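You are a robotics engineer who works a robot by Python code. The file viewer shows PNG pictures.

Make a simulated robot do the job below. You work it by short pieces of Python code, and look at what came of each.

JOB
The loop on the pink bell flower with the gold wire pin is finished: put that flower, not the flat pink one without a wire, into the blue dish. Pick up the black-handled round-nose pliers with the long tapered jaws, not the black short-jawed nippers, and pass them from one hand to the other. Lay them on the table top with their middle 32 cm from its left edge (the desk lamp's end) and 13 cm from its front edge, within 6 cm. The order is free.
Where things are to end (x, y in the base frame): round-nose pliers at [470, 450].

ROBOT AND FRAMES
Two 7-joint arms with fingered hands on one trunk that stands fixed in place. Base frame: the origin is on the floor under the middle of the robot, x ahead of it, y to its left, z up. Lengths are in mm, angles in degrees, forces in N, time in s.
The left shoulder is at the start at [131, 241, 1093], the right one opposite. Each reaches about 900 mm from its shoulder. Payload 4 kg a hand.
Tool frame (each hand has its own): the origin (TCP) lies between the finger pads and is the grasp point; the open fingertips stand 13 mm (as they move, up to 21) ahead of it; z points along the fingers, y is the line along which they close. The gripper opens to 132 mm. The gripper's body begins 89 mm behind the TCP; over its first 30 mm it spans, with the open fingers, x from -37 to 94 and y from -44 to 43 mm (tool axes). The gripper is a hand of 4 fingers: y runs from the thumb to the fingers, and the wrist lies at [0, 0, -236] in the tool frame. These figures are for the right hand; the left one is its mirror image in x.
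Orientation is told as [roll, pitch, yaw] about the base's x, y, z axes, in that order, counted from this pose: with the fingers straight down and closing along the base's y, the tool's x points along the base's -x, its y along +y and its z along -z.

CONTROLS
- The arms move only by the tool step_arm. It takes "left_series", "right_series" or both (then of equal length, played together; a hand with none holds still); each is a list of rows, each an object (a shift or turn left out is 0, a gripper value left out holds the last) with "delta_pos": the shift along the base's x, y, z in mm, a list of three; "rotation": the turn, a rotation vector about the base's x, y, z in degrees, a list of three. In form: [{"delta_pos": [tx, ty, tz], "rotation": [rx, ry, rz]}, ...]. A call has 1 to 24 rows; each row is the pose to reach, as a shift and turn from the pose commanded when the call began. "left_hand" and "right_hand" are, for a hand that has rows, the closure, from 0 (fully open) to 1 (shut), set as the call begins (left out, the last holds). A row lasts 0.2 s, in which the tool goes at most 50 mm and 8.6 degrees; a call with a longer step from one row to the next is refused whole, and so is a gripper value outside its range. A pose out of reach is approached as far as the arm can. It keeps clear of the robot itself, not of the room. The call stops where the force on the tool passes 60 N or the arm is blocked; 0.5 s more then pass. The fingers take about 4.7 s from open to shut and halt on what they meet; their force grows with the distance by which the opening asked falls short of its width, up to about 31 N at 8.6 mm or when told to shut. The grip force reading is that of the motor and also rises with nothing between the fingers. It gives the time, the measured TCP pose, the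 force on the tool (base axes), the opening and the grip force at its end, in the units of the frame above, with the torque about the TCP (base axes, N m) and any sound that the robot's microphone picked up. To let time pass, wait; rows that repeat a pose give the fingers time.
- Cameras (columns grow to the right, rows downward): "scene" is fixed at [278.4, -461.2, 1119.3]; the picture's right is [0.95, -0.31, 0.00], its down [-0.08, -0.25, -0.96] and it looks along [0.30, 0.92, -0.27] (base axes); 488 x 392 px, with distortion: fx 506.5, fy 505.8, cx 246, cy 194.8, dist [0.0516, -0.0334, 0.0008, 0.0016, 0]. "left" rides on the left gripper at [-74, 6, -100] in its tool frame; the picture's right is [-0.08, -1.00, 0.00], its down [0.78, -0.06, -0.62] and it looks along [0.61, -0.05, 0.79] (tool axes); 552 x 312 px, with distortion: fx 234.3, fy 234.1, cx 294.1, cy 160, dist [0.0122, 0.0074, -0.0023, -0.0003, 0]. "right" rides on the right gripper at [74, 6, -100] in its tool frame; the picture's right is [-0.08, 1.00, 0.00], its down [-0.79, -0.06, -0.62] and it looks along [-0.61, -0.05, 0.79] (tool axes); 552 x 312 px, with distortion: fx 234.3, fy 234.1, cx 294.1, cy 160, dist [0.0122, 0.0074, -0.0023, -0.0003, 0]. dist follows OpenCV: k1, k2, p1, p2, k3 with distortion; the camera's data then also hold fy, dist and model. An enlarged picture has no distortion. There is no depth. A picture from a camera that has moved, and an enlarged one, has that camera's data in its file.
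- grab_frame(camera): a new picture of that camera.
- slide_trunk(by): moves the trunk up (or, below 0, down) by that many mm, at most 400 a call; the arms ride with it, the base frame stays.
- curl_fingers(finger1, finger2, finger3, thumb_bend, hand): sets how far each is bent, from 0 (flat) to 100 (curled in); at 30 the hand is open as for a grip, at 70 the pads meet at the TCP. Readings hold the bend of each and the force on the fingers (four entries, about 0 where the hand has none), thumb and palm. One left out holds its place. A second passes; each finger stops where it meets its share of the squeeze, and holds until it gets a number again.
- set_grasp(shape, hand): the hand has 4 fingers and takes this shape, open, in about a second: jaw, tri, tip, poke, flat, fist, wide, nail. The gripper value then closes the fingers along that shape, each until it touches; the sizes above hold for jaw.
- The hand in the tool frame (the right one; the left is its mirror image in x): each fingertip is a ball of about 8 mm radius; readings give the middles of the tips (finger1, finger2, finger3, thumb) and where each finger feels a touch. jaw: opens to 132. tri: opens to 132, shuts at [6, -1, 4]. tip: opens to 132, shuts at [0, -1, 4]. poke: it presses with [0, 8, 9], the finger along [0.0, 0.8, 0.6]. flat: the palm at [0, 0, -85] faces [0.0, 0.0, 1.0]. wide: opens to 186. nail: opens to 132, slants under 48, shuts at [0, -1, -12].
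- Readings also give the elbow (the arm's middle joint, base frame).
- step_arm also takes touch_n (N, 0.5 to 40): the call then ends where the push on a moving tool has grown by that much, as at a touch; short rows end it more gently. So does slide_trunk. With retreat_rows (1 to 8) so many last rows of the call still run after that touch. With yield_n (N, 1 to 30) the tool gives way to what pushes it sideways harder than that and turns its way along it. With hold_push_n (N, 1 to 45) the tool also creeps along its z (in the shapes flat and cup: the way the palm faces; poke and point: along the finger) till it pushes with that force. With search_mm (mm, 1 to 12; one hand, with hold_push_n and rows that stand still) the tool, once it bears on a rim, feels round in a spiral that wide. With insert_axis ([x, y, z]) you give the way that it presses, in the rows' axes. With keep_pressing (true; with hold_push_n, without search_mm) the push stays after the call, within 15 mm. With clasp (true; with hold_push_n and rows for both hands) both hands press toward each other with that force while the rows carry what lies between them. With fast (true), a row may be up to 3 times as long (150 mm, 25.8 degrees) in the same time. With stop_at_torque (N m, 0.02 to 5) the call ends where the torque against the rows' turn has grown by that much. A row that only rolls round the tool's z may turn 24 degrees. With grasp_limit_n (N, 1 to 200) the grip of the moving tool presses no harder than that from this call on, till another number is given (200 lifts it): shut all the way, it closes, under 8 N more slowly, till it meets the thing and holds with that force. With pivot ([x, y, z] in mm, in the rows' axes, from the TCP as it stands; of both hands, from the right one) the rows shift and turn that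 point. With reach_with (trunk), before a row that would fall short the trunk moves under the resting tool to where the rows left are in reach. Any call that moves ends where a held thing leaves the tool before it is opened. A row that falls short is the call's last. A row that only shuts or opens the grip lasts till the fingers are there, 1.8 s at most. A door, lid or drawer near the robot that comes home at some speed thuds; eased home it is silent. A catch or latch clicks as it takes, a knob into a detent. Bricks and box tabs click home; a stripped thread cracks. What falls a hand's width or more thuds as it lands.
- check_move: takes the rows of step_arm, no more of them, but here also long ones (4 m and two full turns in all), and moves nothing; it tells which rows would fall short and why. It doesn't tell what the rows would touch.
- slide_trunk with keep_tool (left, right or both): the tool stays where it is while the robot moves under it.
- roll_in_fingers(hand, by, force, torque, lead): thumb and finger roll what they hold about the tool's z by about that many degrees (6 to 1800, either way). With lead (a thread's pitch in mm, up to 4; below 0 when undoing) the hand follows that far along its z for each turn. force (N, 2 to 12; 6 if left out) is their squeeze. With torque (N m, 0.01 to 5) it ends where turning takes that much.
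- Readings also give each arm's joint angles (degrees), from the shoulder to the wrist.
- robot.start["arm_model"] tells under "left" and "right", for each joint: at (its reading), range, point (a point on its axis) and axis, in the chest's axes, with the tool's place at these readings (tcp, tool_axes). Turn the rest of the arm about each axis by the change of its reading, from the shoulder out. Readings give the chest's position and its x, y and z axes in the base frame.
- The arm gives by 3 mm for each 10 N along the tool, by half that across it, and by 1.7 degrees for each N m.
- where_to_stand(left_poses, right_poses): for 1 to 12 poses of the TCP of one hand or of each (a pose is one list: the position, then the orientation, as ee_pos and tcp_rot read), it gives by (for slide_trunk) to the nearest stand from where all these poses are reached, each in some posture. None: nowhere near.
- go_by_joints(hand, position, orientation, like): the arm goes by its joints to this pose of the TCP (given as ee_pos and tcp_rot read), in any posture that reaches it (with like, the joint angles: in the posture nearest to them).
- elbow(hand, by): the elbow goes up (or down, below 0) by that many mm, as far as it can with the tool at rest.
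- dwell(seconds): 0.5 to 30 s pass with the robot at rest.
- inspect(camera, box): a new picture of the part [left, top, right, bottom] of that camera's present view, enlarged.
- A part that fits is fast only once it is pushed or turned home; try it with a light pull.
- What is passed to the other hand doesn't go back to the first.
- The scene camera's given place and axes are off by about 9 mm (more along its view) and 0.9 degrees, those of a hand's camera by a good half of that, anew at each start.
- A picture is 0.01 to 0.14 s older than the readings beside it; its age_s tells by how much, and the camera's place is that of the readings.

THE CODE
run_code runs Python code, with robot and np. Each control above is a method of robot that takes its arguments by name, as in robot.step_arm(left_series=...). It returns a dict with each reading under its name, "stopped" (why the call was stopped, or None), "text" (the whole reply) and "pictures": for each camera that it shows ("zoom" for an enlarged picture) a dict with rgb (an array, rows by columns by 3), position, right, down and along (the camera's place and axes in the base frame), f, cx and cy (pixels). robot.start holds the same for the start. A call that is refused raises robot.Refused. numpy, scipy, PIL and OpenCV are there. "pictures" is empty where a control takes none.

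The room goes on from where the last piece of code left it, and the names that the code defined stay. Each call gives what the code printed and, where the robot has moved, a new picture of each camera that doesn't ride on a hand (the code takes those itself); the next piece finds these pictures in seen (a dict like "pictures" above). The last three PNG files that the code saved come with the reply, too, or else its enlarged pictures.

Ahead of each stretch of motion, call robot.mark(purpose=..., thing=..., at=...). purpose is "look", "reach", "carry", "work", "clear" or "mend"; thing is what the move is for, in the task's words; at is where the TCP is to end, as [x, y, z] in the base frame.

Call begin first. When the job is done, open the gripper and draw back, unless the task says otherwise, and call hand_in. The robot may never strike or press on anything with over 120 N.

Request:
begin()

```text
The code runs in /workdir/runs/start0.
time: 0.0
left_ee_pos: [409.6, 465.3, 1095.8]
left_tcp_rot: [0.0, 0.0, -0.1]
left_force: [-0.3, 0.1, 0.7]
left_wrist_torque: [0.0, 0.02, -0.01]
left_finger_gap: 131.7
left_gripper_force: 0.1
left_shape: jaw
left_bend: [30.0, 30.0, 30.0, 30.0]
left_finger forces: [0.0, 0.0, 0.1, 0.0, 0.0, 0.0]
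left_fingertips: [[-23.1, 74.7, 5.8], [-0.2, 73.7, 4.8], [23.7, 73.6, 4.7], [0.6, -76.5, 4.2]]
left_joint angles: [169.6, -16.7, -67.7, 109.8, 33.9, -76.3, 16.5]
left_elbow: [302.4, 167.8, 1382.9]
right_ee_pos: [530.9, 35.0, 1009.9]
right_tcp_rot: [0.0, -0.2, 0.0]
right_force: [-0.5, 0.7, -0.2]
right_wrist_torque: [-0.04, 0.01, 0.0]
right_finger_gap: 132.0
right_gripper_force: 0.0
right_shape: jaw
right_bend: [30.0, 30.0, 30.0, 30.0]
right_finger forces: [0.1, 0.1, 0.1, 0.0, 0.1, 0.1]
right_fingertips: [[23.2, 73.7, 4.8], [0.7, 73.9, 5.4], [-23.1, 74.0, 5.0], [0.5, -74.8, 4.4]]
right_joint angles: [161.6, -2.0, 49.1, 90.6, -28.8, -64.9, -33.6]
right_elbow: [354.3, -207.1, 1353.3]
trunk travel left (down, up): [-110.0, 241.0]
chest position: [113.0, 0.1, 1099.2]
chest axes: [[0.9485, 0.0004, -0.3168], [-0.0004, 1.0, 0.0], [0.3168, 0.0001, 0.9485]]
at 0 s; pictures: scene
```

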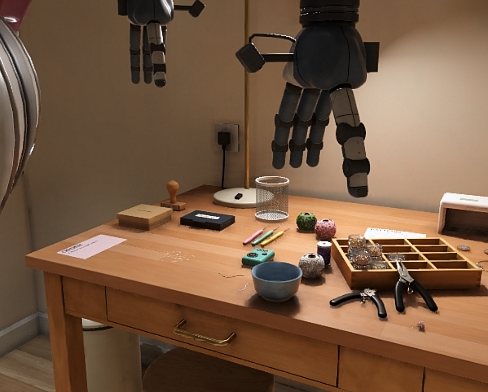

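```python
from PIL import Image
import json
def save(p,name,scale=1):
    im=Image.fromarray(np.asarray(p['rgb']).astype(np.uint8))
    if scale!=1: im=im.resize((int(im.width*scale),int(im.height*scale)),Image.LANCZOS)
    im.save(name)
def meta(p): return {k:v for k,v in p.items() if k!='rgb'}
print(robot.start.keys())
print(robot.start['arm_model'])
S0=robot.grab_frame(camera='scene')['pictures']['scene']
L0=robot.grab_frame(camera='left')['pictures']['left']
R0=robot.grab_frame(camera='right')['pictures']['right']
for p in (S0,L0,R0): print(meta(p))
save(S0,'s0.png',2.5);save(L0,'l0.png',2);save(R0,'r0.png',2)
```

```text
dict_keys(['stopped', 'text', 'time', 'left_ee_pos', 'left_tcp_rot', 'left_force', 'left_wrist_torque', 'left_finger_gap', 'left_gripper_force', 'left_shape', 'left_bend', 'left_finger forces', 'left_fingertips', 'left_joint angles', 'left_elbow', 'right_ee_pos', 'right_tcp_rot', 'right_force', 'right_wrist_torque', 'right_finger_gap', 'right_gripper_force', 'right_shape', 'right_bend', 'right_finger forces', 'right_fingertips', 'right_joint angles', 'right_elbow', 'trunk travel left (down, up)', 'chest position', 'chest axes', 'pictures', 'arm_model'])
{'left': {'at': [169.6, -16.7, -67.73, 109.81, 33.93, -76.27, 16.55], 'range': [[-66.0, 170.0], [-23.0, 147.0], [-147.0, 147.0], [2.0, 144.0], [-164.0, 164.0], [-115.0, 115.0], [-172.0, 172.0]], 'point': [[20.0, 170.2, 0.0], [20.0, 241.2, 0.0], [37.8, 211.6, 97.0], [92.2, 169.5, 329.2], [135.7, 264.9, 344.2], [208.3, 465.5, 314.6], [225.7, 465.5, 262.4]], 'axis': [[0.0, -1.0, 0.0], [-0.9836, 0.0, 0.1806], [-0.173, 0.2874, -0.9421], [-0.8905, 0.363, 0.2742], [-0.3372, -0.9313, 0.1376], [0.9093, -0.2844, 0.3037], [-0.3168, -0.0001, 0.9485]], 'slides': [False, False, False, False, False, False, False],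 'tcp': [283.2, 465.5, 90.4], 'tool_axes': [[-0.9485, -0.0004, -0.3168], [-0.0004, 1.0, 0.0], [0.3168, 0.0001, -0.9485]]}, 'right': {'at': [161.59, -2.02, 49.07, 90.62, -28.77, -64.92, -33.58], 'range': [[-66.0, 170.0], [-23.0, 147.0], [-147.0, 147.0], [2.0, 144.0], [-164.0, 164.0], [-115.0, 115.0], [-172.0, 172.0]], 'point': [[20.0, -170.2, 0.0], [20.0, -241.2, 0.0], [52.5, -237.6, 97.6], [147.0, -206.1, 318.4], [218.6, -128.3, 322.5], [349.9, 34.3, 270.3], [367.4, 34.3, 218.2]], 'axis': [[0.0, -1.0, 0.0], [0.9488, 0.0, -0.3159], [0.3157, 0.0353, 0.9482], [-0.7242, 0.6547, 0.2167], [0.6097, 0.7547, -0.2425], [0.7899, -0.5529, 0.2651], [0.3182, 0.0, -0.948]], 'slides': [False, False, False, False, False, False, False], 'tcp': [425.1, 34.3, 46.2], 'tool_axes': [[-0.948, -0.0002, -0.3182], [-0.0002, 1.0, -0.0001], [0.3182, 0.0, -0.948]]}}
{'position': array([ 278.4, -461.2, 1119.3]), 'right': array([ 0.9494, -0.314 ,  0.    ]), 'down': array([-0.0838, -0.2534, -0.9637]), 'along': array([ 0.3026,  0.915 , -0.2669]), 'f': 506.5, 'cx': 246.0, 'cy': 194.8, 'fy': 505.8, 'dist': array([ 0.0516, -0.0334,  0.0008,  0.0016,  0.    ]), 'model': 'radial', 'age_s': 0.107}
{'position': array([ 483.9,  470. , 1196.5]), 'right': array([ 0.0783, -0.9969,  0.0014]), 'down': array([-0.7844, -0.0607,  0.6174]), 'along': array([-0.6154, -0.0495, -0.7867]), 'f': 234.3, 'cx': 294.1, 'cy': 160.0, 'fy': 234.1, 'dist': array([ 0.0122,  0.0074, -0.0023, -0.0003,  0.    ]), 'model': 'radial', 'age_s': 0.1}
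{'position': array([ 457.4,   40.2, 1109.7]), 'right': array([0.0764, 0.997 , 0.0011]), 'down': array([ 0.7839, -0.0608,  0.6179]), 'along': array([ 0.6162, -0.0464, -0.7862]), 'f': 234.3, 'cx': 294.1, 'cy': 160.0, 'fy': 234.1, 'dist': array([ 0.0122,  0.0074, -0.0023, -0.0003,  0.    ]), 'model': 'radial', 'age_s': 0.106}
at 0 s; pictures: s0.png, l0.png, r0.png
```

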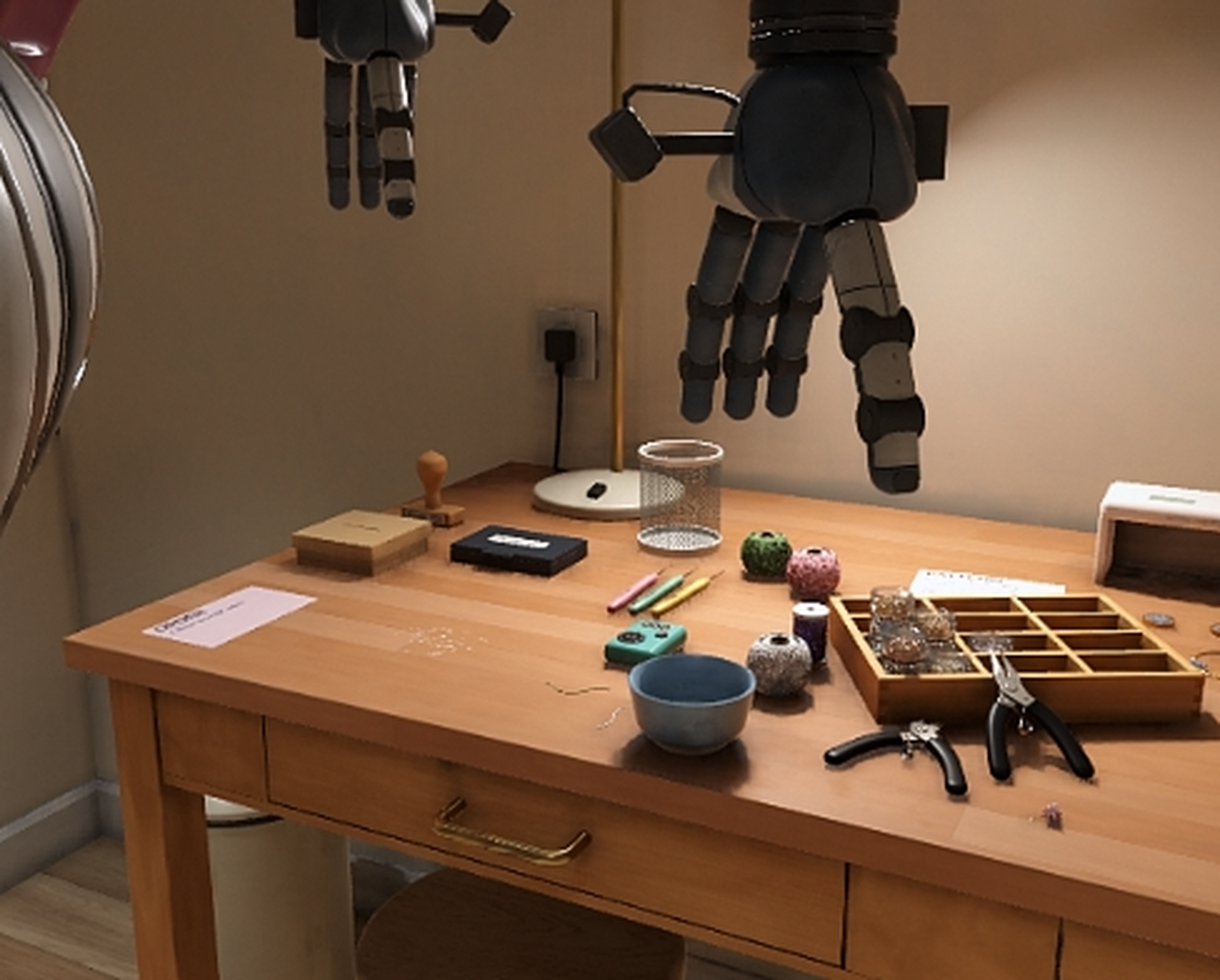

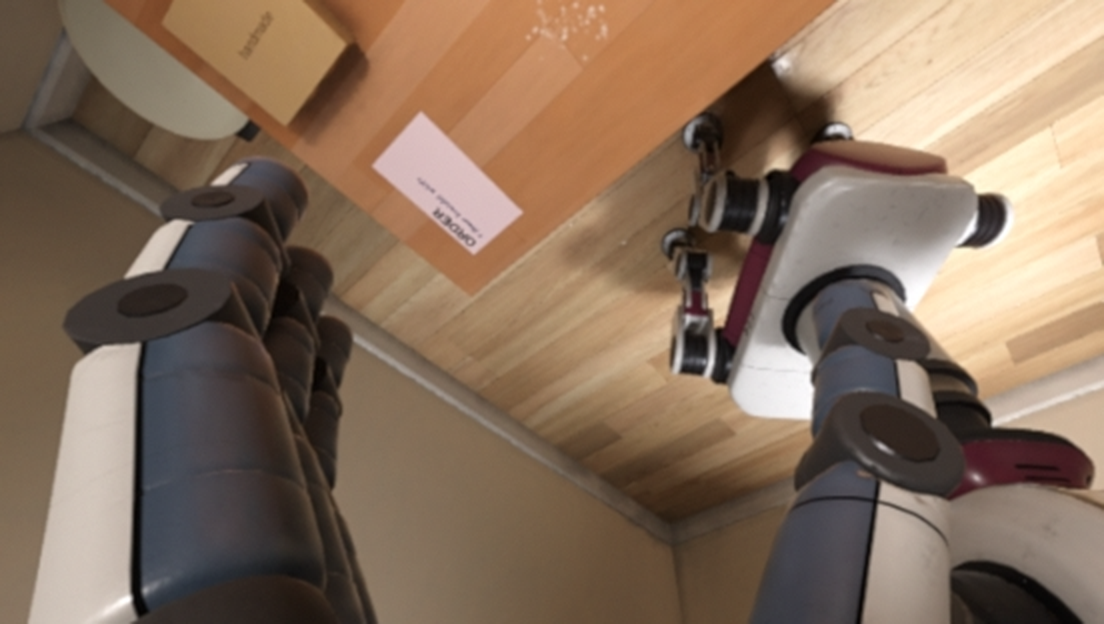

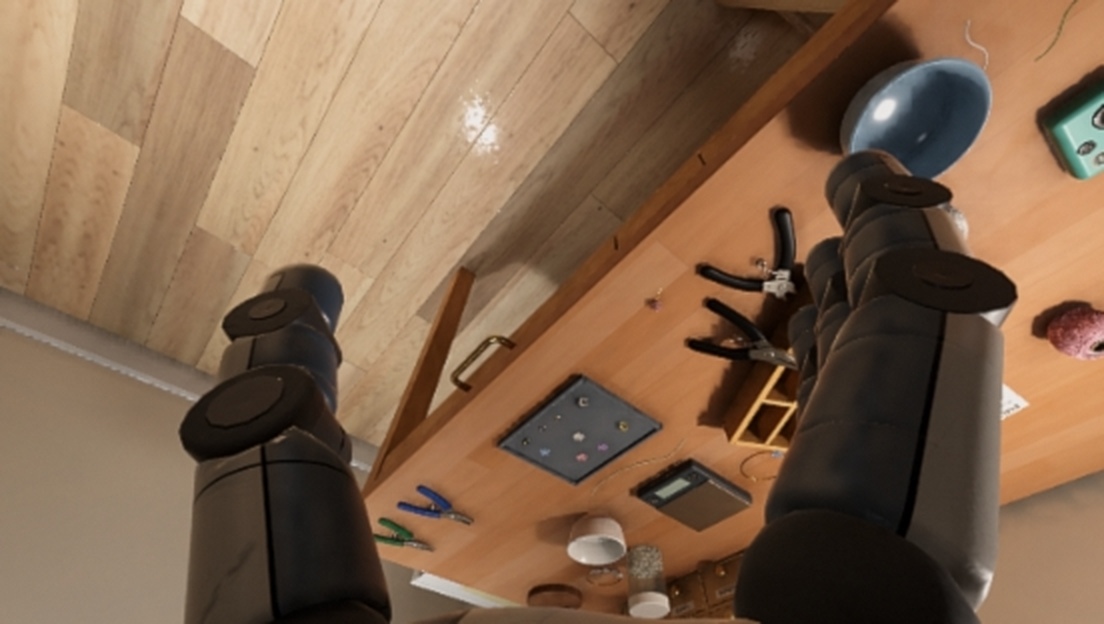

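```python
import cv2
def ray(p,u,v):
    K=np.array([[p['f'],0,p['cx']],[0,p.get('fy',p['f']),p['cy']],[0,0,1]],float)
    d=np.array(p.get('dist',np.zeros(5)),float)
    x,y=cv2.undistortPoints(np.array([[[u,v]]],float),K,d)[0,0]
    r=x*np.array(p['right'])+y*np.array(p['down'])+np.array(p['along'])
    return np.array(p['position'],float),r/np.linalg.norm(r)
def onz(p,u,v,z):
    o,r=ray(p,u,v); return o+r*(z-o[2])/r[2]
def tri(*obs):
    A=np.zeros((3,3));b=np.zeros(3);rs=[]
    for p,u,v in obs:
        o,r=ray(p,u,v);M=np.eye(3)-np.outer(r,r);A+=M;b+=M@o;rs.append((o,M))
    x=np.linalg.solve(A,b)
    return x.round(1),[round(float(np.linalg.norm(M@(x-o))),1) for o,M in rs]
def proj(p,X):
    X=np.atleast_2d(np.array(X,float))-np.array(p['position'])
    C=np.stack([X@np.array(p['right']),X@np.array(p['down']),X@np.array(p['along'])],1)
    K=np.array([[p['f'],0,p['cx']],[0,p.get('fy',p['f']),p['cy']],[0,0,1]],float)
    d=np.array(p.get('dist',np.zeros(5)),float)
    return cv2.projectPoints(C,np.zeros(3),np.zeros(3),K,d)[0][:,0]
def zoom(cam,box,name=None,scale=2):
    r=robot.inspect(camera=cam,box=box); p=r['pictures']['zoom']
    if name: save(p,name,scale)
    return p
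Z1=zoom('scene',[380,290,460,355],'z1.png')
Z2=zoom('scene',[320,235,450,340],'z2.png')
Z3=zoom('right',[300,95,460,195],'z3.png')
for p in (Z1,Z2,Z3): print(meta(p),p['rgb'].shape)
```

```text
{'position': array([ 278.4, -461.2, 1119.3]), 'right': array([ 0.9494, -0.314 ,  0.    ]), 'down': array([-0.0838, -0.2534, -0.9637]), 'along': array([ 0.3026,  0.915 , -0.2669]), 'f': 3065.7, 'cx': -797.8, 'cy': -570.2, 'age_s': 0.107} (392, 488, 3)
{'position': array([ 278.4, -461.2, 1119.3]), 'right': array([ 0.9494, -0.314 ,  0.    ]), 'down': array([-0.0838, -0.2534, -0.9637]), 'along': array([ 0.3026,  0.915 , -0.2669]), 'f': 1895.6, 'cx': -271.6, 'cy': -149.3, 'age_s': 0.107} (392, 488, 3)
{'position': array([ 457.4,   40.2, 1109.7]), 'right': array([0.0764, 0.997 , 0.0011]), 'down': array([ 0.7839, -0.0608,  0.6179]), 'along': array([ 0.6162, -0.0464, -0.7862]), 'f': 736.8, 'cx': 7.6, 'cy': 204.0, 'age_s': 0.106} (315, 552, 3)
at 0 s; pictures: z1.png, z2.png, z3.png
```

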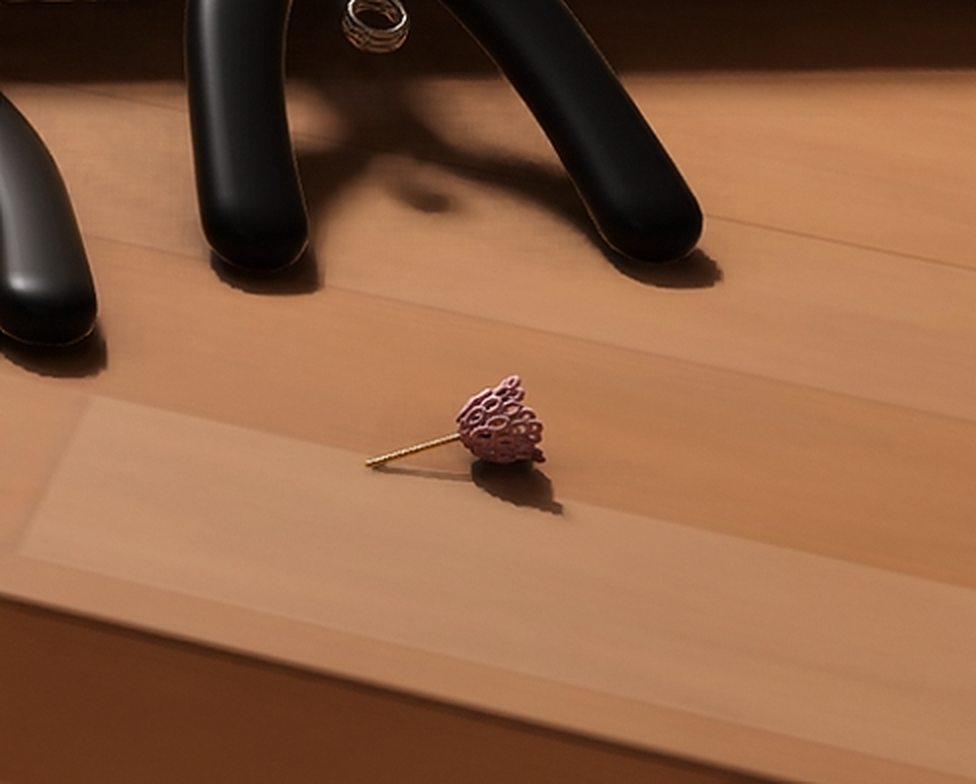

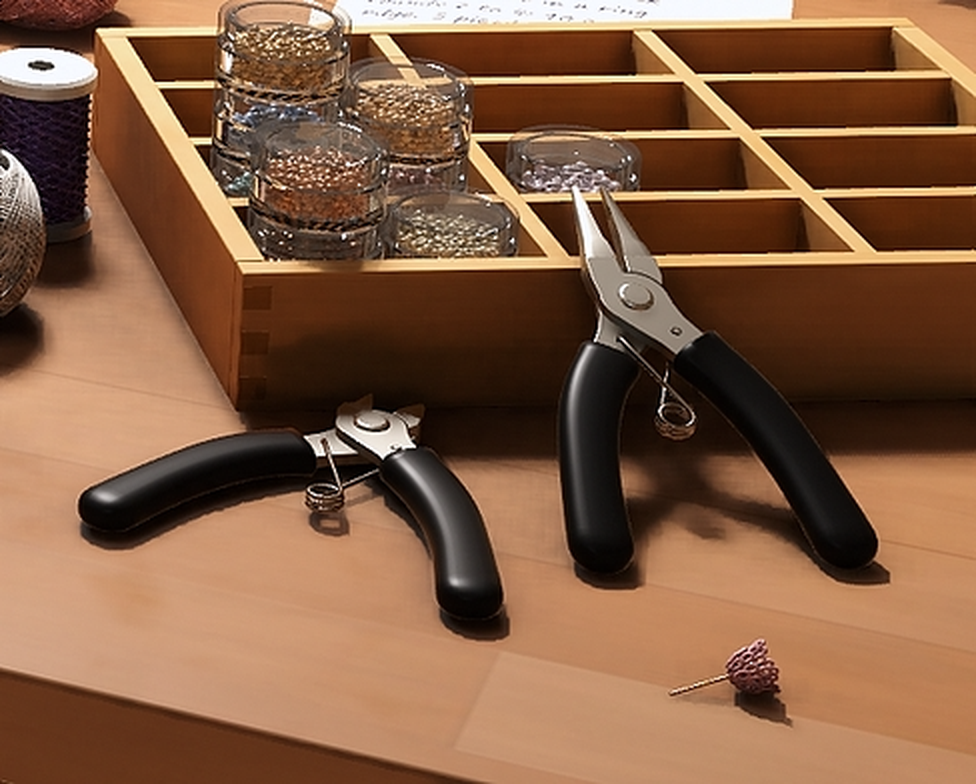

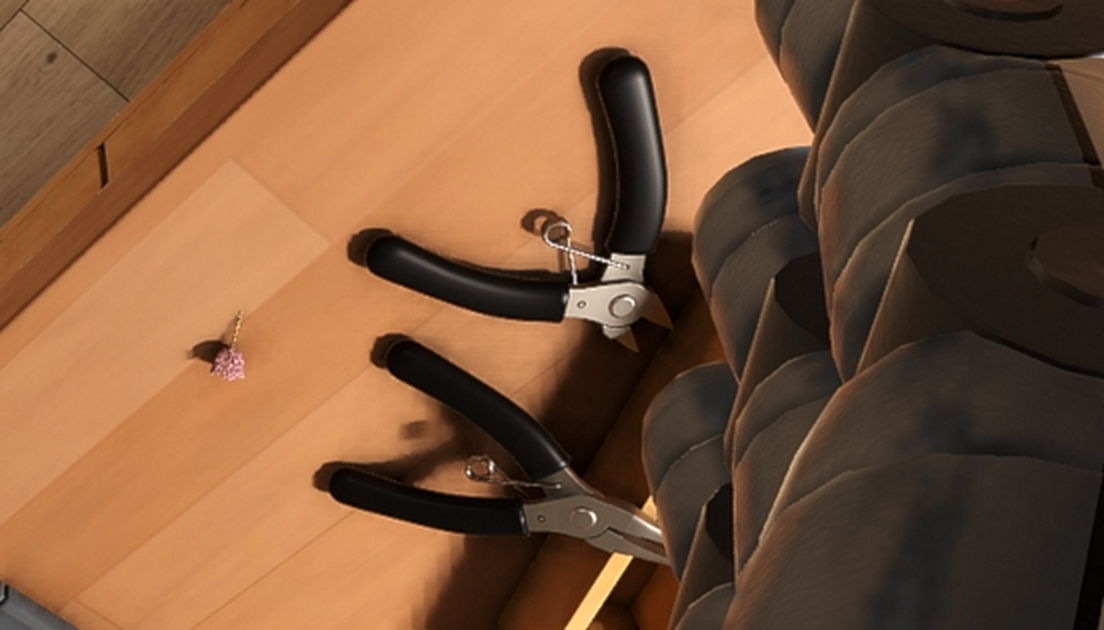

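```python
def h(*a): return tuple((x+0.5)/2-0.5 for x in a)
pts={
'flower':((752,668),(229,363)),
'pin end':((670,693),(240,312)),
'plank corner1':((500,652),(330,245)),
'plank corner2':((455,749),(232,158)),
'pl pivot':((636,295),(584,518)),
'pl rivet':((676,331),(541,519)),
'pl handle L end':((602,550),(401,357)),
'pl handle R end':((850,545),(346,486)),
'pl spring':((675,420),(481,468)),
'nip pivot':((371,420),(624,306)),
'nip h1':((470,595),(385,255)),
'nip h2':((103,510),(627,78)),
}
for k,(a,b) in pts.items(): print(k,tri((Z2,*h(*a)),(Z3,*h(*b))))
Z4=zoom('right',[240,180,340,245],'z4.png')
Z5=zoom('right',[290,130,382,182],'z5.png')
Z6=zoom('scene',[20,200,200,300],'z6.png')
```

```text
flower (array([727.9,  86.3, 743.1]), [3.4, 3.4])
pin end (array([712.4,  90. , 738.3]), [3.5, 3.5])
plank corner1 (array([691.6, 116.4, 736.6]), [3.5, 3.5])
plank corner2 (array([661.6,  86.9, 736.6]), [2.5, 2.5])
pl pivot (array([774.5, 193.2, 770. ]), [4.5, 4.5])
pl rivet (array([777.2, 181.5, 766.3]), [4.7, 4.7])
pl handle L end (array([730.9, 139.4, 741.1]), [3.7, 3.7])
pl handle R end (array([781.9, 125.6, 741.3]), [4.1, 4.1])
pl spring (array([765.9, 164.7, 754.1]), [4.3, 4.3])
nip pivot (array([715.6, 204. , 742.7]), [3.8, 3.8])
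nip h1 (array([694.1, 131.8, 740.6]), [3.2, 3.2])
nip h2 (array([644.5, 194.6, 736.2]), [3.4, 3.4])
at 0 s; pictures: z4.png, z5.png, z6.png
```

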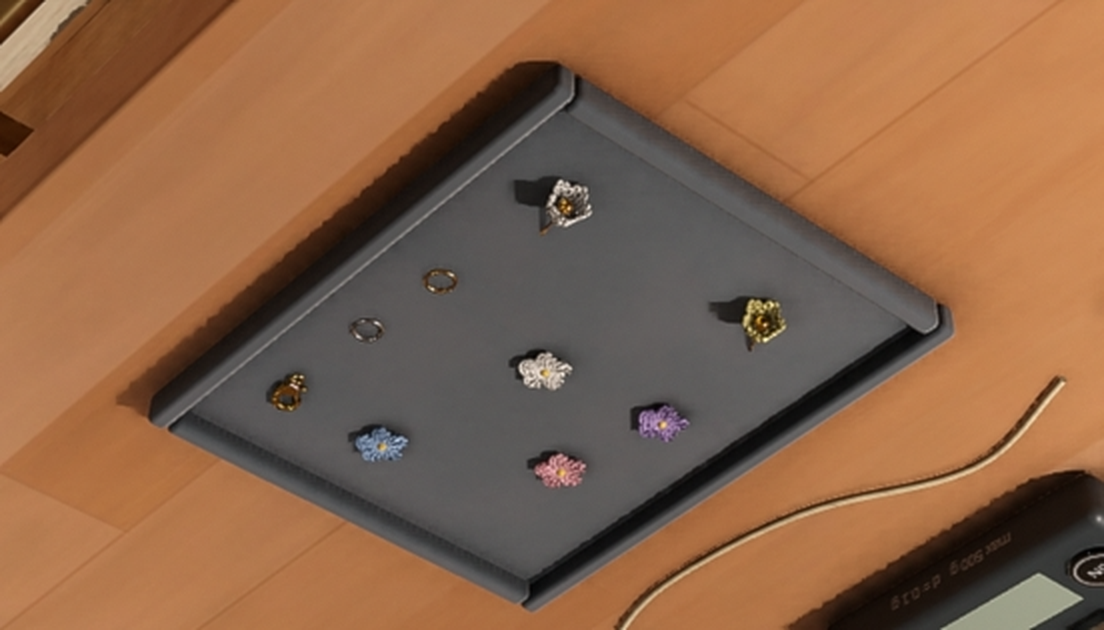

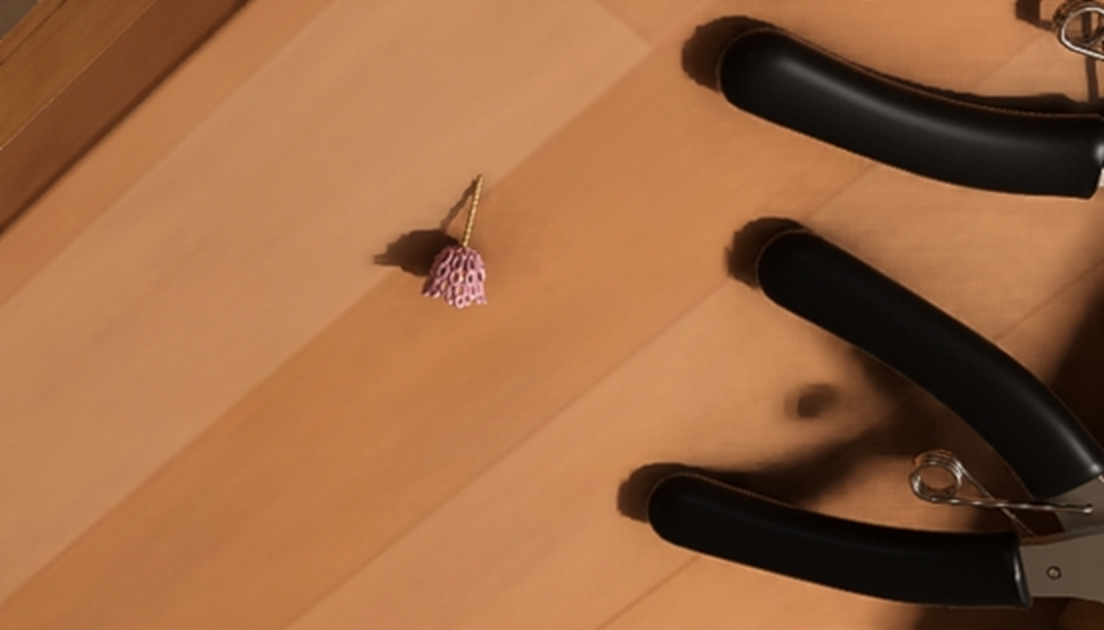

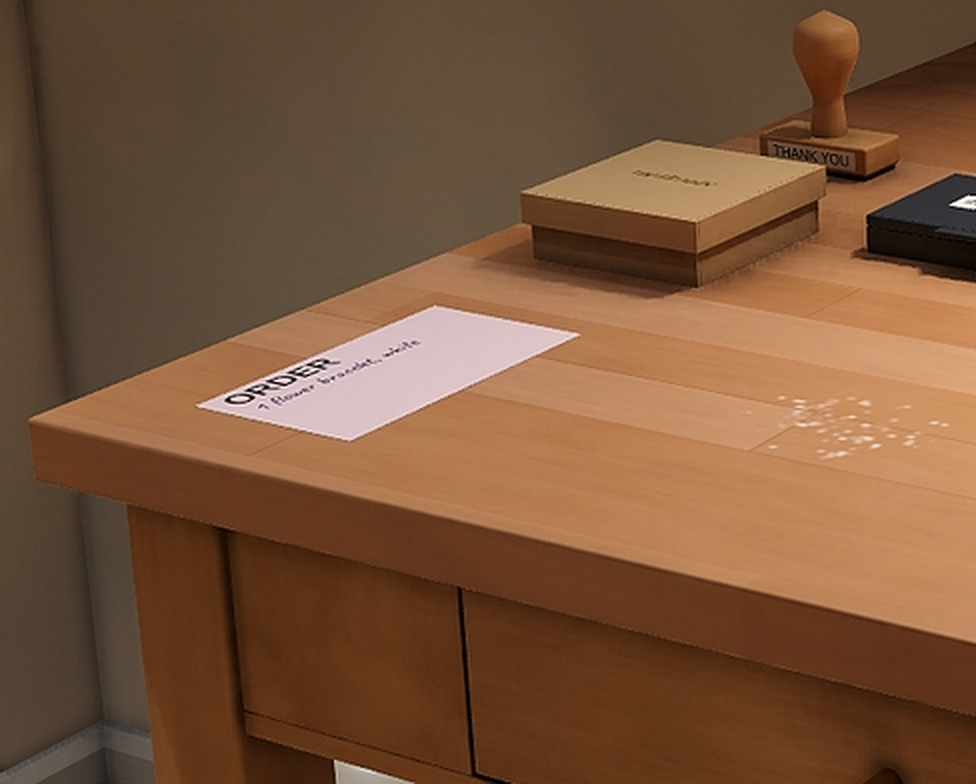

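```python
Z7=zoom('left',[150,0,420,155],'z7.png')
Z8=zoom('right',[400,10,552,100],'z8.png')
Z9=zoom('scene',[205,225,335,320],'z9.png')
```

```text
at 0 s; pictures: z7.png, z8.png, z9.png
```

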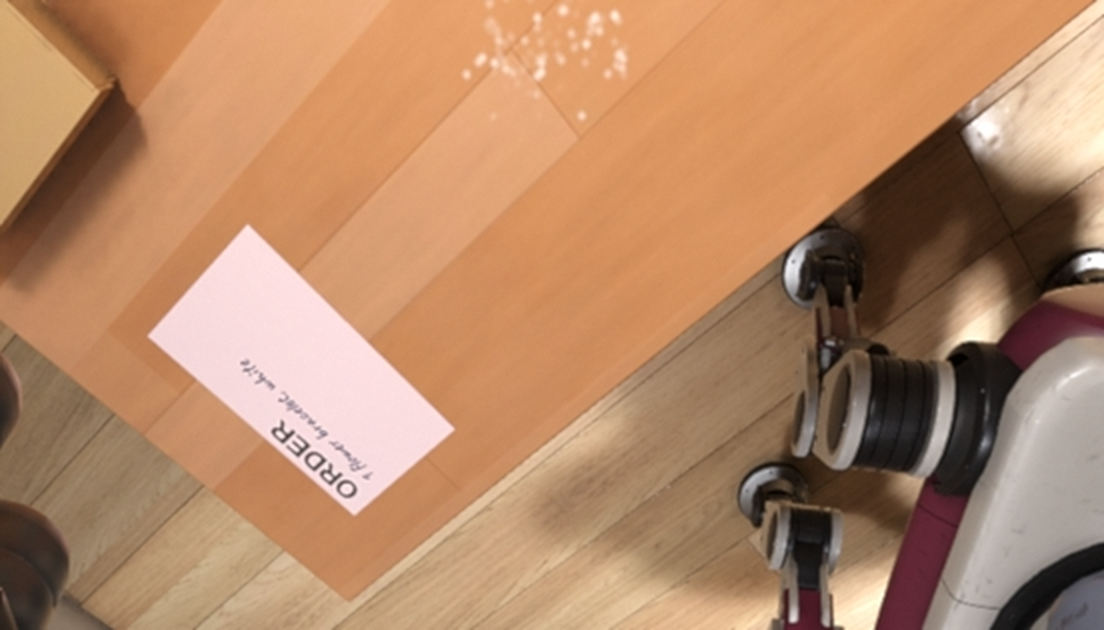

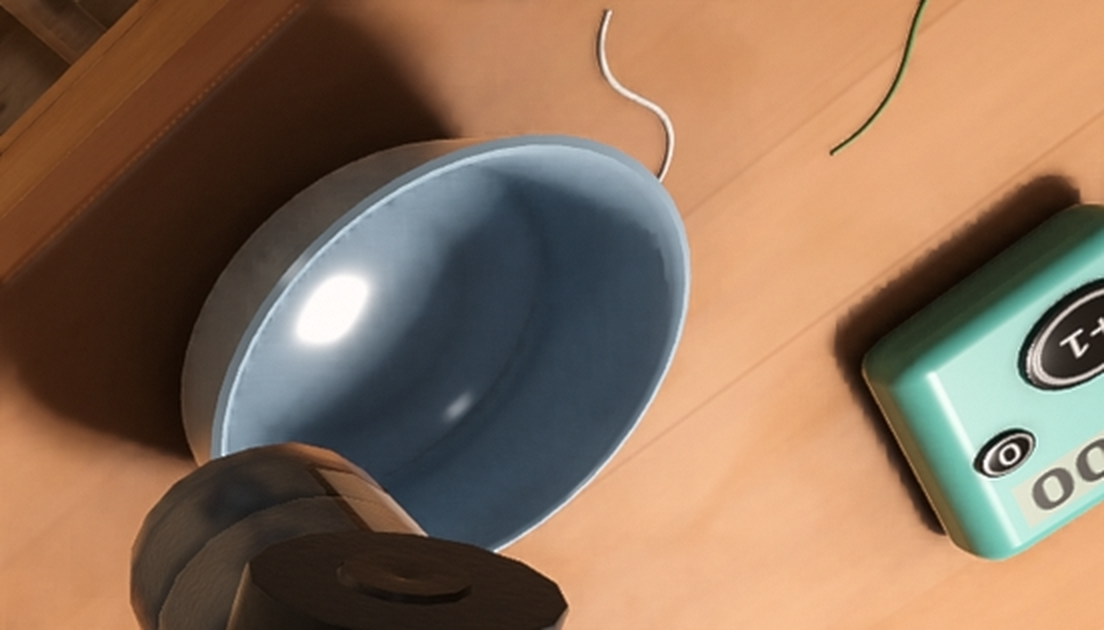

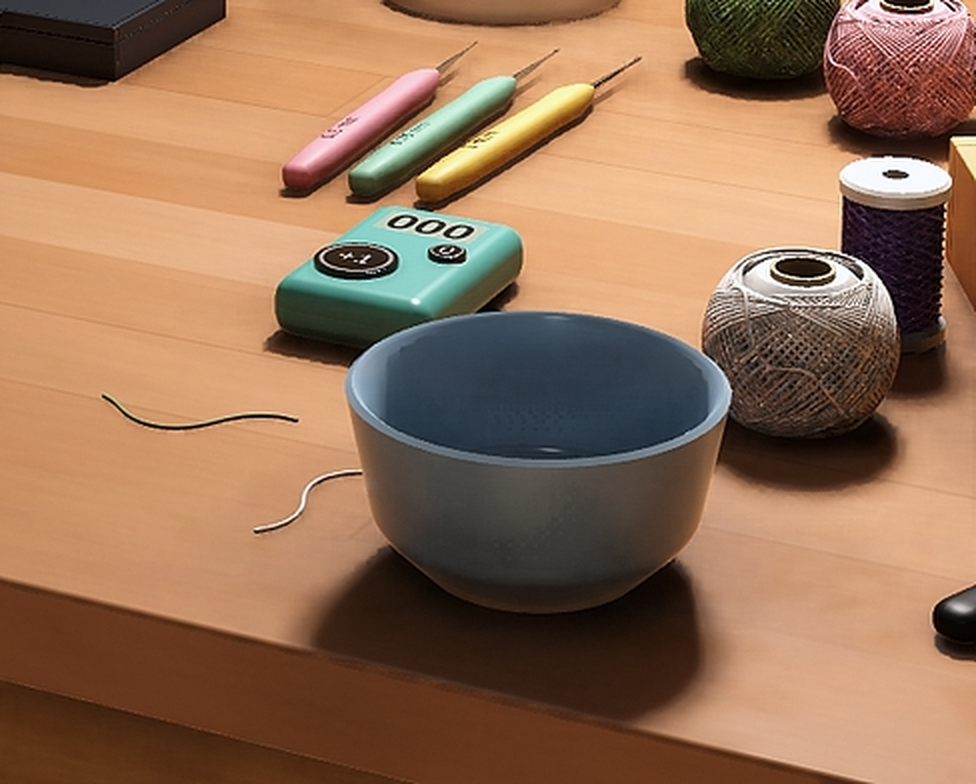

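```python
ptsL={'corner':((30,418),(349,600)),'card1':((196,406),(356,516)),'card2':((351,440),(455,429)),'card3':((580,334),(248,224)),'card4':((435,306),(148,336)),'plank':((751,450),(580,137)),'boxtop':((696,221),(99,90))}
for k,(a,b) in ptsL.items(): print(k,tri((Z6,*h(*a)),(Z7,*h(*b))))
ptsR={'white end':((254,531),(609,11)),'green end':((298,420),(832,154)),'btn0':((447,251),(1008,453))}
for k,(a,b) in ptsR.items(): print(k,tri((Z9,*h(*a)),(Z8,*h(*b))))
from scipy.optimize import least_squares
rimS=[(346,385),(380,340),(440,318),(540,310),(640,324),(705,355),(733,393),(700,437),(620,462),(540,466),(450,457),(380,429)]
rimR=[(212,440),(240,345),(300,255),(400,178),(540,135),(640,160),(690,265),(660,385),(590,480),(510,545)]
for z in (770,780,785,790,795,800):
    out=[]
    for p,rim in ((Z9,rimS),(Z8,rimR)):
        P=np.array([onz(p,*h(*a),z)[:2] for a in rim])
        r=least_squares(lambda x:np.linalg.norm(P-x[:2],axis=1)-x[2],[*P.mean(0),40])
        out.append((r.x.round(1),np.std(r.fun).round(2)))
    print(z,out)
for z in (735,740):
    print([onz(Z7,*h(*a),z).round(1) for a in ((349,600),(1095,0),(0,318))])
    print([onz(Z1,*h(*a),z).round(1) for a in ((0,594),(780,783))])
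```

```text
corner (array([153.7, 583.1, 733.2]), [5.3, 5.3])
card1 (array([211.3, 574.9, 733.6]), [5.4, 5.4])
card2 (array([266. , 520.5, 733.4]), [4.4, 4.4])
card3 (array([356.9, 615. , 729. ]), [3.3, 3.3])
card4 (array([302. , 670.6, 729. ]), [4.9, 4.9])
plank (array([403.6, 466.2, 731.6]), [2.0, 2.0])
boxtop (array([410.8, 658.4, 757.4]), [2.9, 2.9])
white end (array([517. , 295.7, 728.5]), [1.4, 1.4])
green end (array([547.2, 354.8, 726. ]), [1.6, 1.6])
btn0 (array([608.2, 412.1, 740.8]), [2.6, 2.6])
770 [(array([572.3, 265.1,  42.5]), np.float64(0.37)), (array([574.9, 260.5,  44.2]), np.float64(0.21))]
780 [(array([563.9, 244.3,  41.3]), np.float64(0.36)), (array([571.5, 254. ,  42.9]), np.float64(0.2))]
785 [(array([559.7, 233.9,  40.7]), np.float64(0.35)), (array([569.7, 250.7,  42.2]), np.float64(0.2))]
790 [(array([555.5, 223.5,  40.1]), np.float64(0.34)), (array([568. , 247.5,  41.6]), np.float64(0.19))]
795 [(array([551.3, 213.1,  39.5]), np.float64(0.34)), (array([566.3, 244.3,  40.9]), np.float64(0.19))]
800 [(array([547.1, 202.7,  38.9]), np.float64(0.33)), (array([564.6, 241. ,  40.3]), np.float64(0.19))]
[array([148.6, 584.2, 735. ]), array([467.1, 265.1, 735. ]), array([302.7, 738.8, 735. ])]
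[array([653.1,  81.4, 735. ]), array([713.3,  20.9, 735. ])]
[array([152.2, 582.9, 740. ]), array([467.3, 267.4, 740. ]), array([304.6, 735.9, 740. ])]
[array([648.2,  74.4, 740. ]), array([707.7,  14.6, 740. ])]
at 0 s; pictures: none, as the robot has not moved
```

```python
from scipy.spatial.transform import Rotation as Rot
R0T=np.diag([-1.,1,-1])
def Rtool(rpy): return Rot.from_euler('xyz',rpy,degrees=True).as_matrix()@R0T
def rpy_of(R): return Rot.from_matrix(R@R0T).as_euler('xyz',degrees=True)
def wts(hand,poses):
    try:
        r=robot.where_to_stand(**{hand+'_poses':[[float(x) for x in p] for p in poses]}); return r['text']
    except robot.Refused as e: return 'REF '+str(e)
for hand in ('right','left'):
    print(hand,'flower',wts(hand,[[728,86,748,0,0,-13]]))
    print(hand,'dish',wts(hand,[[573,262,770,0,0,0]]))
    print(hand,'place',wts(hand,[[470,450,755,0,0,0]]))
    for yaw in (74,-106):
        a=np.array([0.28,0.96,0]); 
        for tilt in (0,25,40):
            R=Rot.from_rotvec(np.radians(tilt)*np.cross(a,[0,0,1])).as_matrix()@Rtool([0,0,yaw])
            print(hand,'pliers',yaw,tilt,R[:,2].round(2),wts(hand,[[762,155,760,*rpy_of(R)]]))
r=robot.check_move(right_series=[{'delta_pos':[197,51,-262],'rotation':[0,0,-13]}]);print(r['text'])
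```

```text
right flower by: -100.0
right dish by: None
right place by: None
right pliers 74 0 [ 0.  0. -1.] by: None
right pliers 74 25 [ 0.12  0.41 -0.91] by: -100.0
right pliers 74 40 [ 0.18  0.62 -0.77] by: -100.0
right pliers -106 0 [ 0.  0. -1.] by: None
right pliers -106 25 [ 0.12  0.41 -0.91] by: -100.0
right pliers -106 40 [ 0.18  0.62 -0.77] by: -100.0
left flower by: -100.0
left dish by: 0.0
left place by: 0.0
left pliers 74 0 [ 0.  0. -1.] by: -100.0
left pliers 74 25 [ 0.12  0.41 -0.91] by: -100.0
left pliers 74 40 [ 0.18  0.62 -0.77] by: None
left pliers -106 0 [ 0.  0. -1.] by: -100.0
left pliers -106 25 [ 0.12  0.41 -0.91] by: None
left pliers -106 40 [ 0.18  0.62 -0.77] by: None
right hand would fall short: row 1 (row 1: the arm would meet the robot's body; short by 59.0 mm and 2.0 degrees; the last pose is in reach with the trunk moved by -100.0 mm; with reach_with the robot looks for a place from which the rows are in reach)
right fingertips at the last pose, as now bent (base frame): [[721.0, 163.0, 742.0], [744.0, 157.0, 742.0], [766.0, 152.0, 742.0], [710.0, 12.0, 743.0]]
at 0 s; pictures: scene
```

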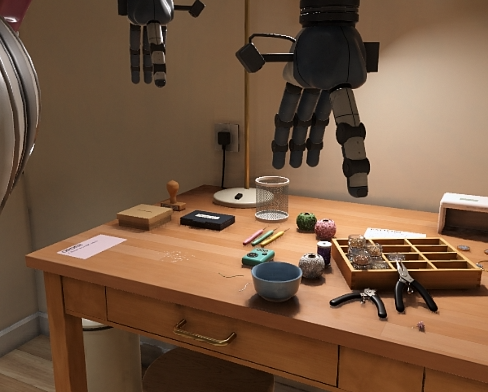

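```python
obs=[]
flat={'plank corner1','plank corner2','pin end','corner','card1','card2','card3','card4','plank','white end','green end'}
for k,(a,b) in pts.items(): obs+= [(k,'S',Z2,h(*a)),(k,'R',Z3,h(*b))]
for k,(a,b) in ptsL.items(): obs+= [(k,'S',Z6,h(*a)),(k,'L',Z7,h(*b))]
for k,(a,b) in ptsR.items(): obs+= [(k,'S',Z9,h(*a)),(k,'R',Z8,h(*b))]
def corr(p,c):
    # c: 3 shift (camera axes), 3 rot (deg, camera axes)
    B=np.stack([p['right'],p['down'],p['along']],1)
    B2=B@Rot.from_rotvec(np.radians(c[3:])).as_matrix()
    q=dict(p);q['position']=np.array(p['position'])+B@c[:3];q['right'],q['down'],q['along']=B2.T
    return q
def BA(obs,flat,loose=(),zprior=None,fixed={}):
    names=sorted({o[0] for o in obs})
    X0=[]
    for n in names:
        oo=[(o[2],*o[3]) for o in obs if o[0]==n]
        X0.append(fixed[n][0] if n in fixed else tri(*oo)[0])
    def f(x):
        C={'S':x[0:6],'R':x[6:12],'L':x[12:18]};zt=x[18];X=x[19:].reshape(-1,3)
        r=[*(C['S']/[5,5,8,.55,.55,.55]),*(C['R']/[3,3,4,.33,.33,.33]),*(C['L']/[3,3,4,.33,.33,.33])]
        if zprior: r.append((zt-zprior[0])/zprior[1])
        for n,c,p,uv in obs:
            q=corr(p,C[c]);P=X[names.index(n)]
            d=(P-q['position'])@q['along']
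            r+=list((proj(q,P)[0]-uv)*d/p['f']/(1.5 if n in loose else 0.5))
        for n in names:
            if n in flat: r.append((X[names.index(n),2]-zt)/0.5)
            if n in fixed: r+=list((X[names.index(n)]-fixed[n][0])/fixed[n][1])
        return np.array(r)
    s=least_squares(f,np.r_[np.zeros(18),733,np.ravel(X0)])
    x=s.x;cov=np.linalg.inv(s.jac.T@s.jac)
    return {'S':x[0:6],'R':x[6:12],'L':x[12:18]},x[18],dict(zip(names,x[19:].reshape(-1,3))),np.sqrt(cov[18,18]),s.cost
loose={'flower','pl handle L end','pl handle R end','nip h1','nip h2','pl spring','corner'}
C,zt,X,sz,cost=BA(obs,flat,loose)
print({k:v.round(2) for k,v in C.items()},zt,sz,cost)
for k,v in X.items(): print(k,v.round(1))
# light from shadows
Z3c=corr(Z3,C['R']);Z9c=corr(Z9,C['S']);Z6c=corr(Z6,C['S']);Z7c=corr(Z7,C['L'])
sh1=onz(Z3c,*h(415,430),zt); d1=X['pl spring']-sh1; print('spring',sh1,d1/np.linalg.norm(d1))
sh=[onz(Z9c,*h(*a),zt)[:2] for a in ((313,637),(335,590),(385,550),(703,630),(690,685),(640,716))]
P=np.array(sh);r=least_squares(lambda x:np.linalg.norm(P-x[:2],axis=1)-x[2],[*P.mean(0),40]);print('dish shadow',r.x)
print('box shadow',onz(Z7c,*h(146,135),zt),X['boxtop'])
print('lamp base',onz(corr(S0,C['S']),243,195,zt+15))
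for t in (15,25,35):
    print('dish tilt',t,wts('right',[[573,262,775,t,0,0]]))
```

```text
{'S': array([-1.74, -0.87, -4.69,  0.77,  0.15,  0.04]), 'R': array([ 0.89,  0.58, -2.02,  0.05,  0.25, -0.24]), 'L': array([ 0.64, -1.77,  1.44,  0.16,  0.02,  0.18])} 746.6866738036215 4.408246631990596 5.46750653710233
boxtop [413.9 648.5 776.7]
btn0 [598.9 392.5 763.9]
card1 [217.4 571.8 746.9]
card2 [271.2 518.7 746.8]
card3 [361.2 608.5 746.6]
card4 [307.7 662.2 746.7]
corner [160.5 579.7 746.6]
flower [725.6  87.7 751.7]
green end [541.6 340.9 746.7]
nip h1 [690.8 131.9 751. ]
nip h2 [640.1 191.9 749.5]
nip pivot [710.8 202.  755. ]
pin end [710.2  91.5 746.9]
pl handle L end [727.6 139.7 751.2]
pl handle R end [779.3 126.8 750.2]
pl pivot [770.6 192.7 780.4]
pl rivet [773.6 181.4 776.3]
pl spring [762.4 164.8 764.1]
plank [406.5 465.4 746.5]
plank corner1 [688.6 116.8 746.7]
plank corner2 [658.9  87.7 746.5]
white end [513.2 286.2 746.7]
spring [760.16778071 147.97856964 746.6866738 ] [0.09013819 0.6920567  0.71619315]
dish shadow [550.26817077 223.34818439  43.26605509]
box shadow [393.65641081 645.69656174 746.6866738 ] [413.93864843 648.48742144 776.69681098]
lamp base [700.48761811 835.40956293 761.6866738 ]
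dish tilt 15 by: None
dish tilt 25 by: -100.0
dish tilt 35 by: -100.0
at 0 s; pictures: scene
```

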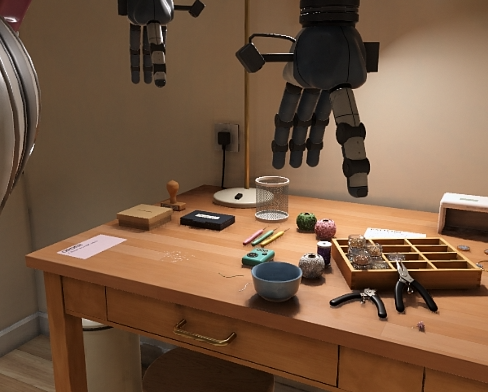

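```python
Z10=zoom('scene',[255,85,395,205],'z10.png')
Z11=zoom('scene',[110,25,190,95],'z11.png')
st=robot.start
def tips(st,hand):
    R=Rtool(st[hand+'_tcp_rot']);return np.array(st[hand+'_ee_pos'])+np.array(st[hand+'_fingertips'])@R.T
for hand,Z in (('right',Z10),('left',Z11)):
    T=tips(st,hand);print(T.round(1));print((proj(corr(Z,C['S']),T)*2+.5).round(0),(proj(Z,T)*2+.5).round(0), 16*Z['f']/((T-Z['position'])@Z['along']))
```

```text
[[ 507.7  108.7 1005. ]
 [ 530.2  108.9 1004.5]
 [ 554.   109.  1005. ]
 [ 530.4  -39.8 1005.5]]
[[180. 483.]
 [289. 479.]
 [402. 469.]
 [689. 645.]] [[182. 432.]
 [291. 428.]
 [405. 418.]
 [694. 594.]] [42.5704374  42.08739901 41.61305791 53.73916969]
[[ 432.8  540.  1090. ]
 [ 409.9  539.  1091. ]
 [ 386.   538.9 1091.1]
 [ 408.9  388.8 1091.6]]
[[581. 597.]
 [447. 592.]
 [304. 593.]
 [580. 619.]] [[580. 504.]
 [444. 500.]
 [301. 500.]
 [576. 524.]] [46.94276347 47.33659886 47.69895868 55.2533467 ]
at 0 s; pictures: z10.png, z11.png
```

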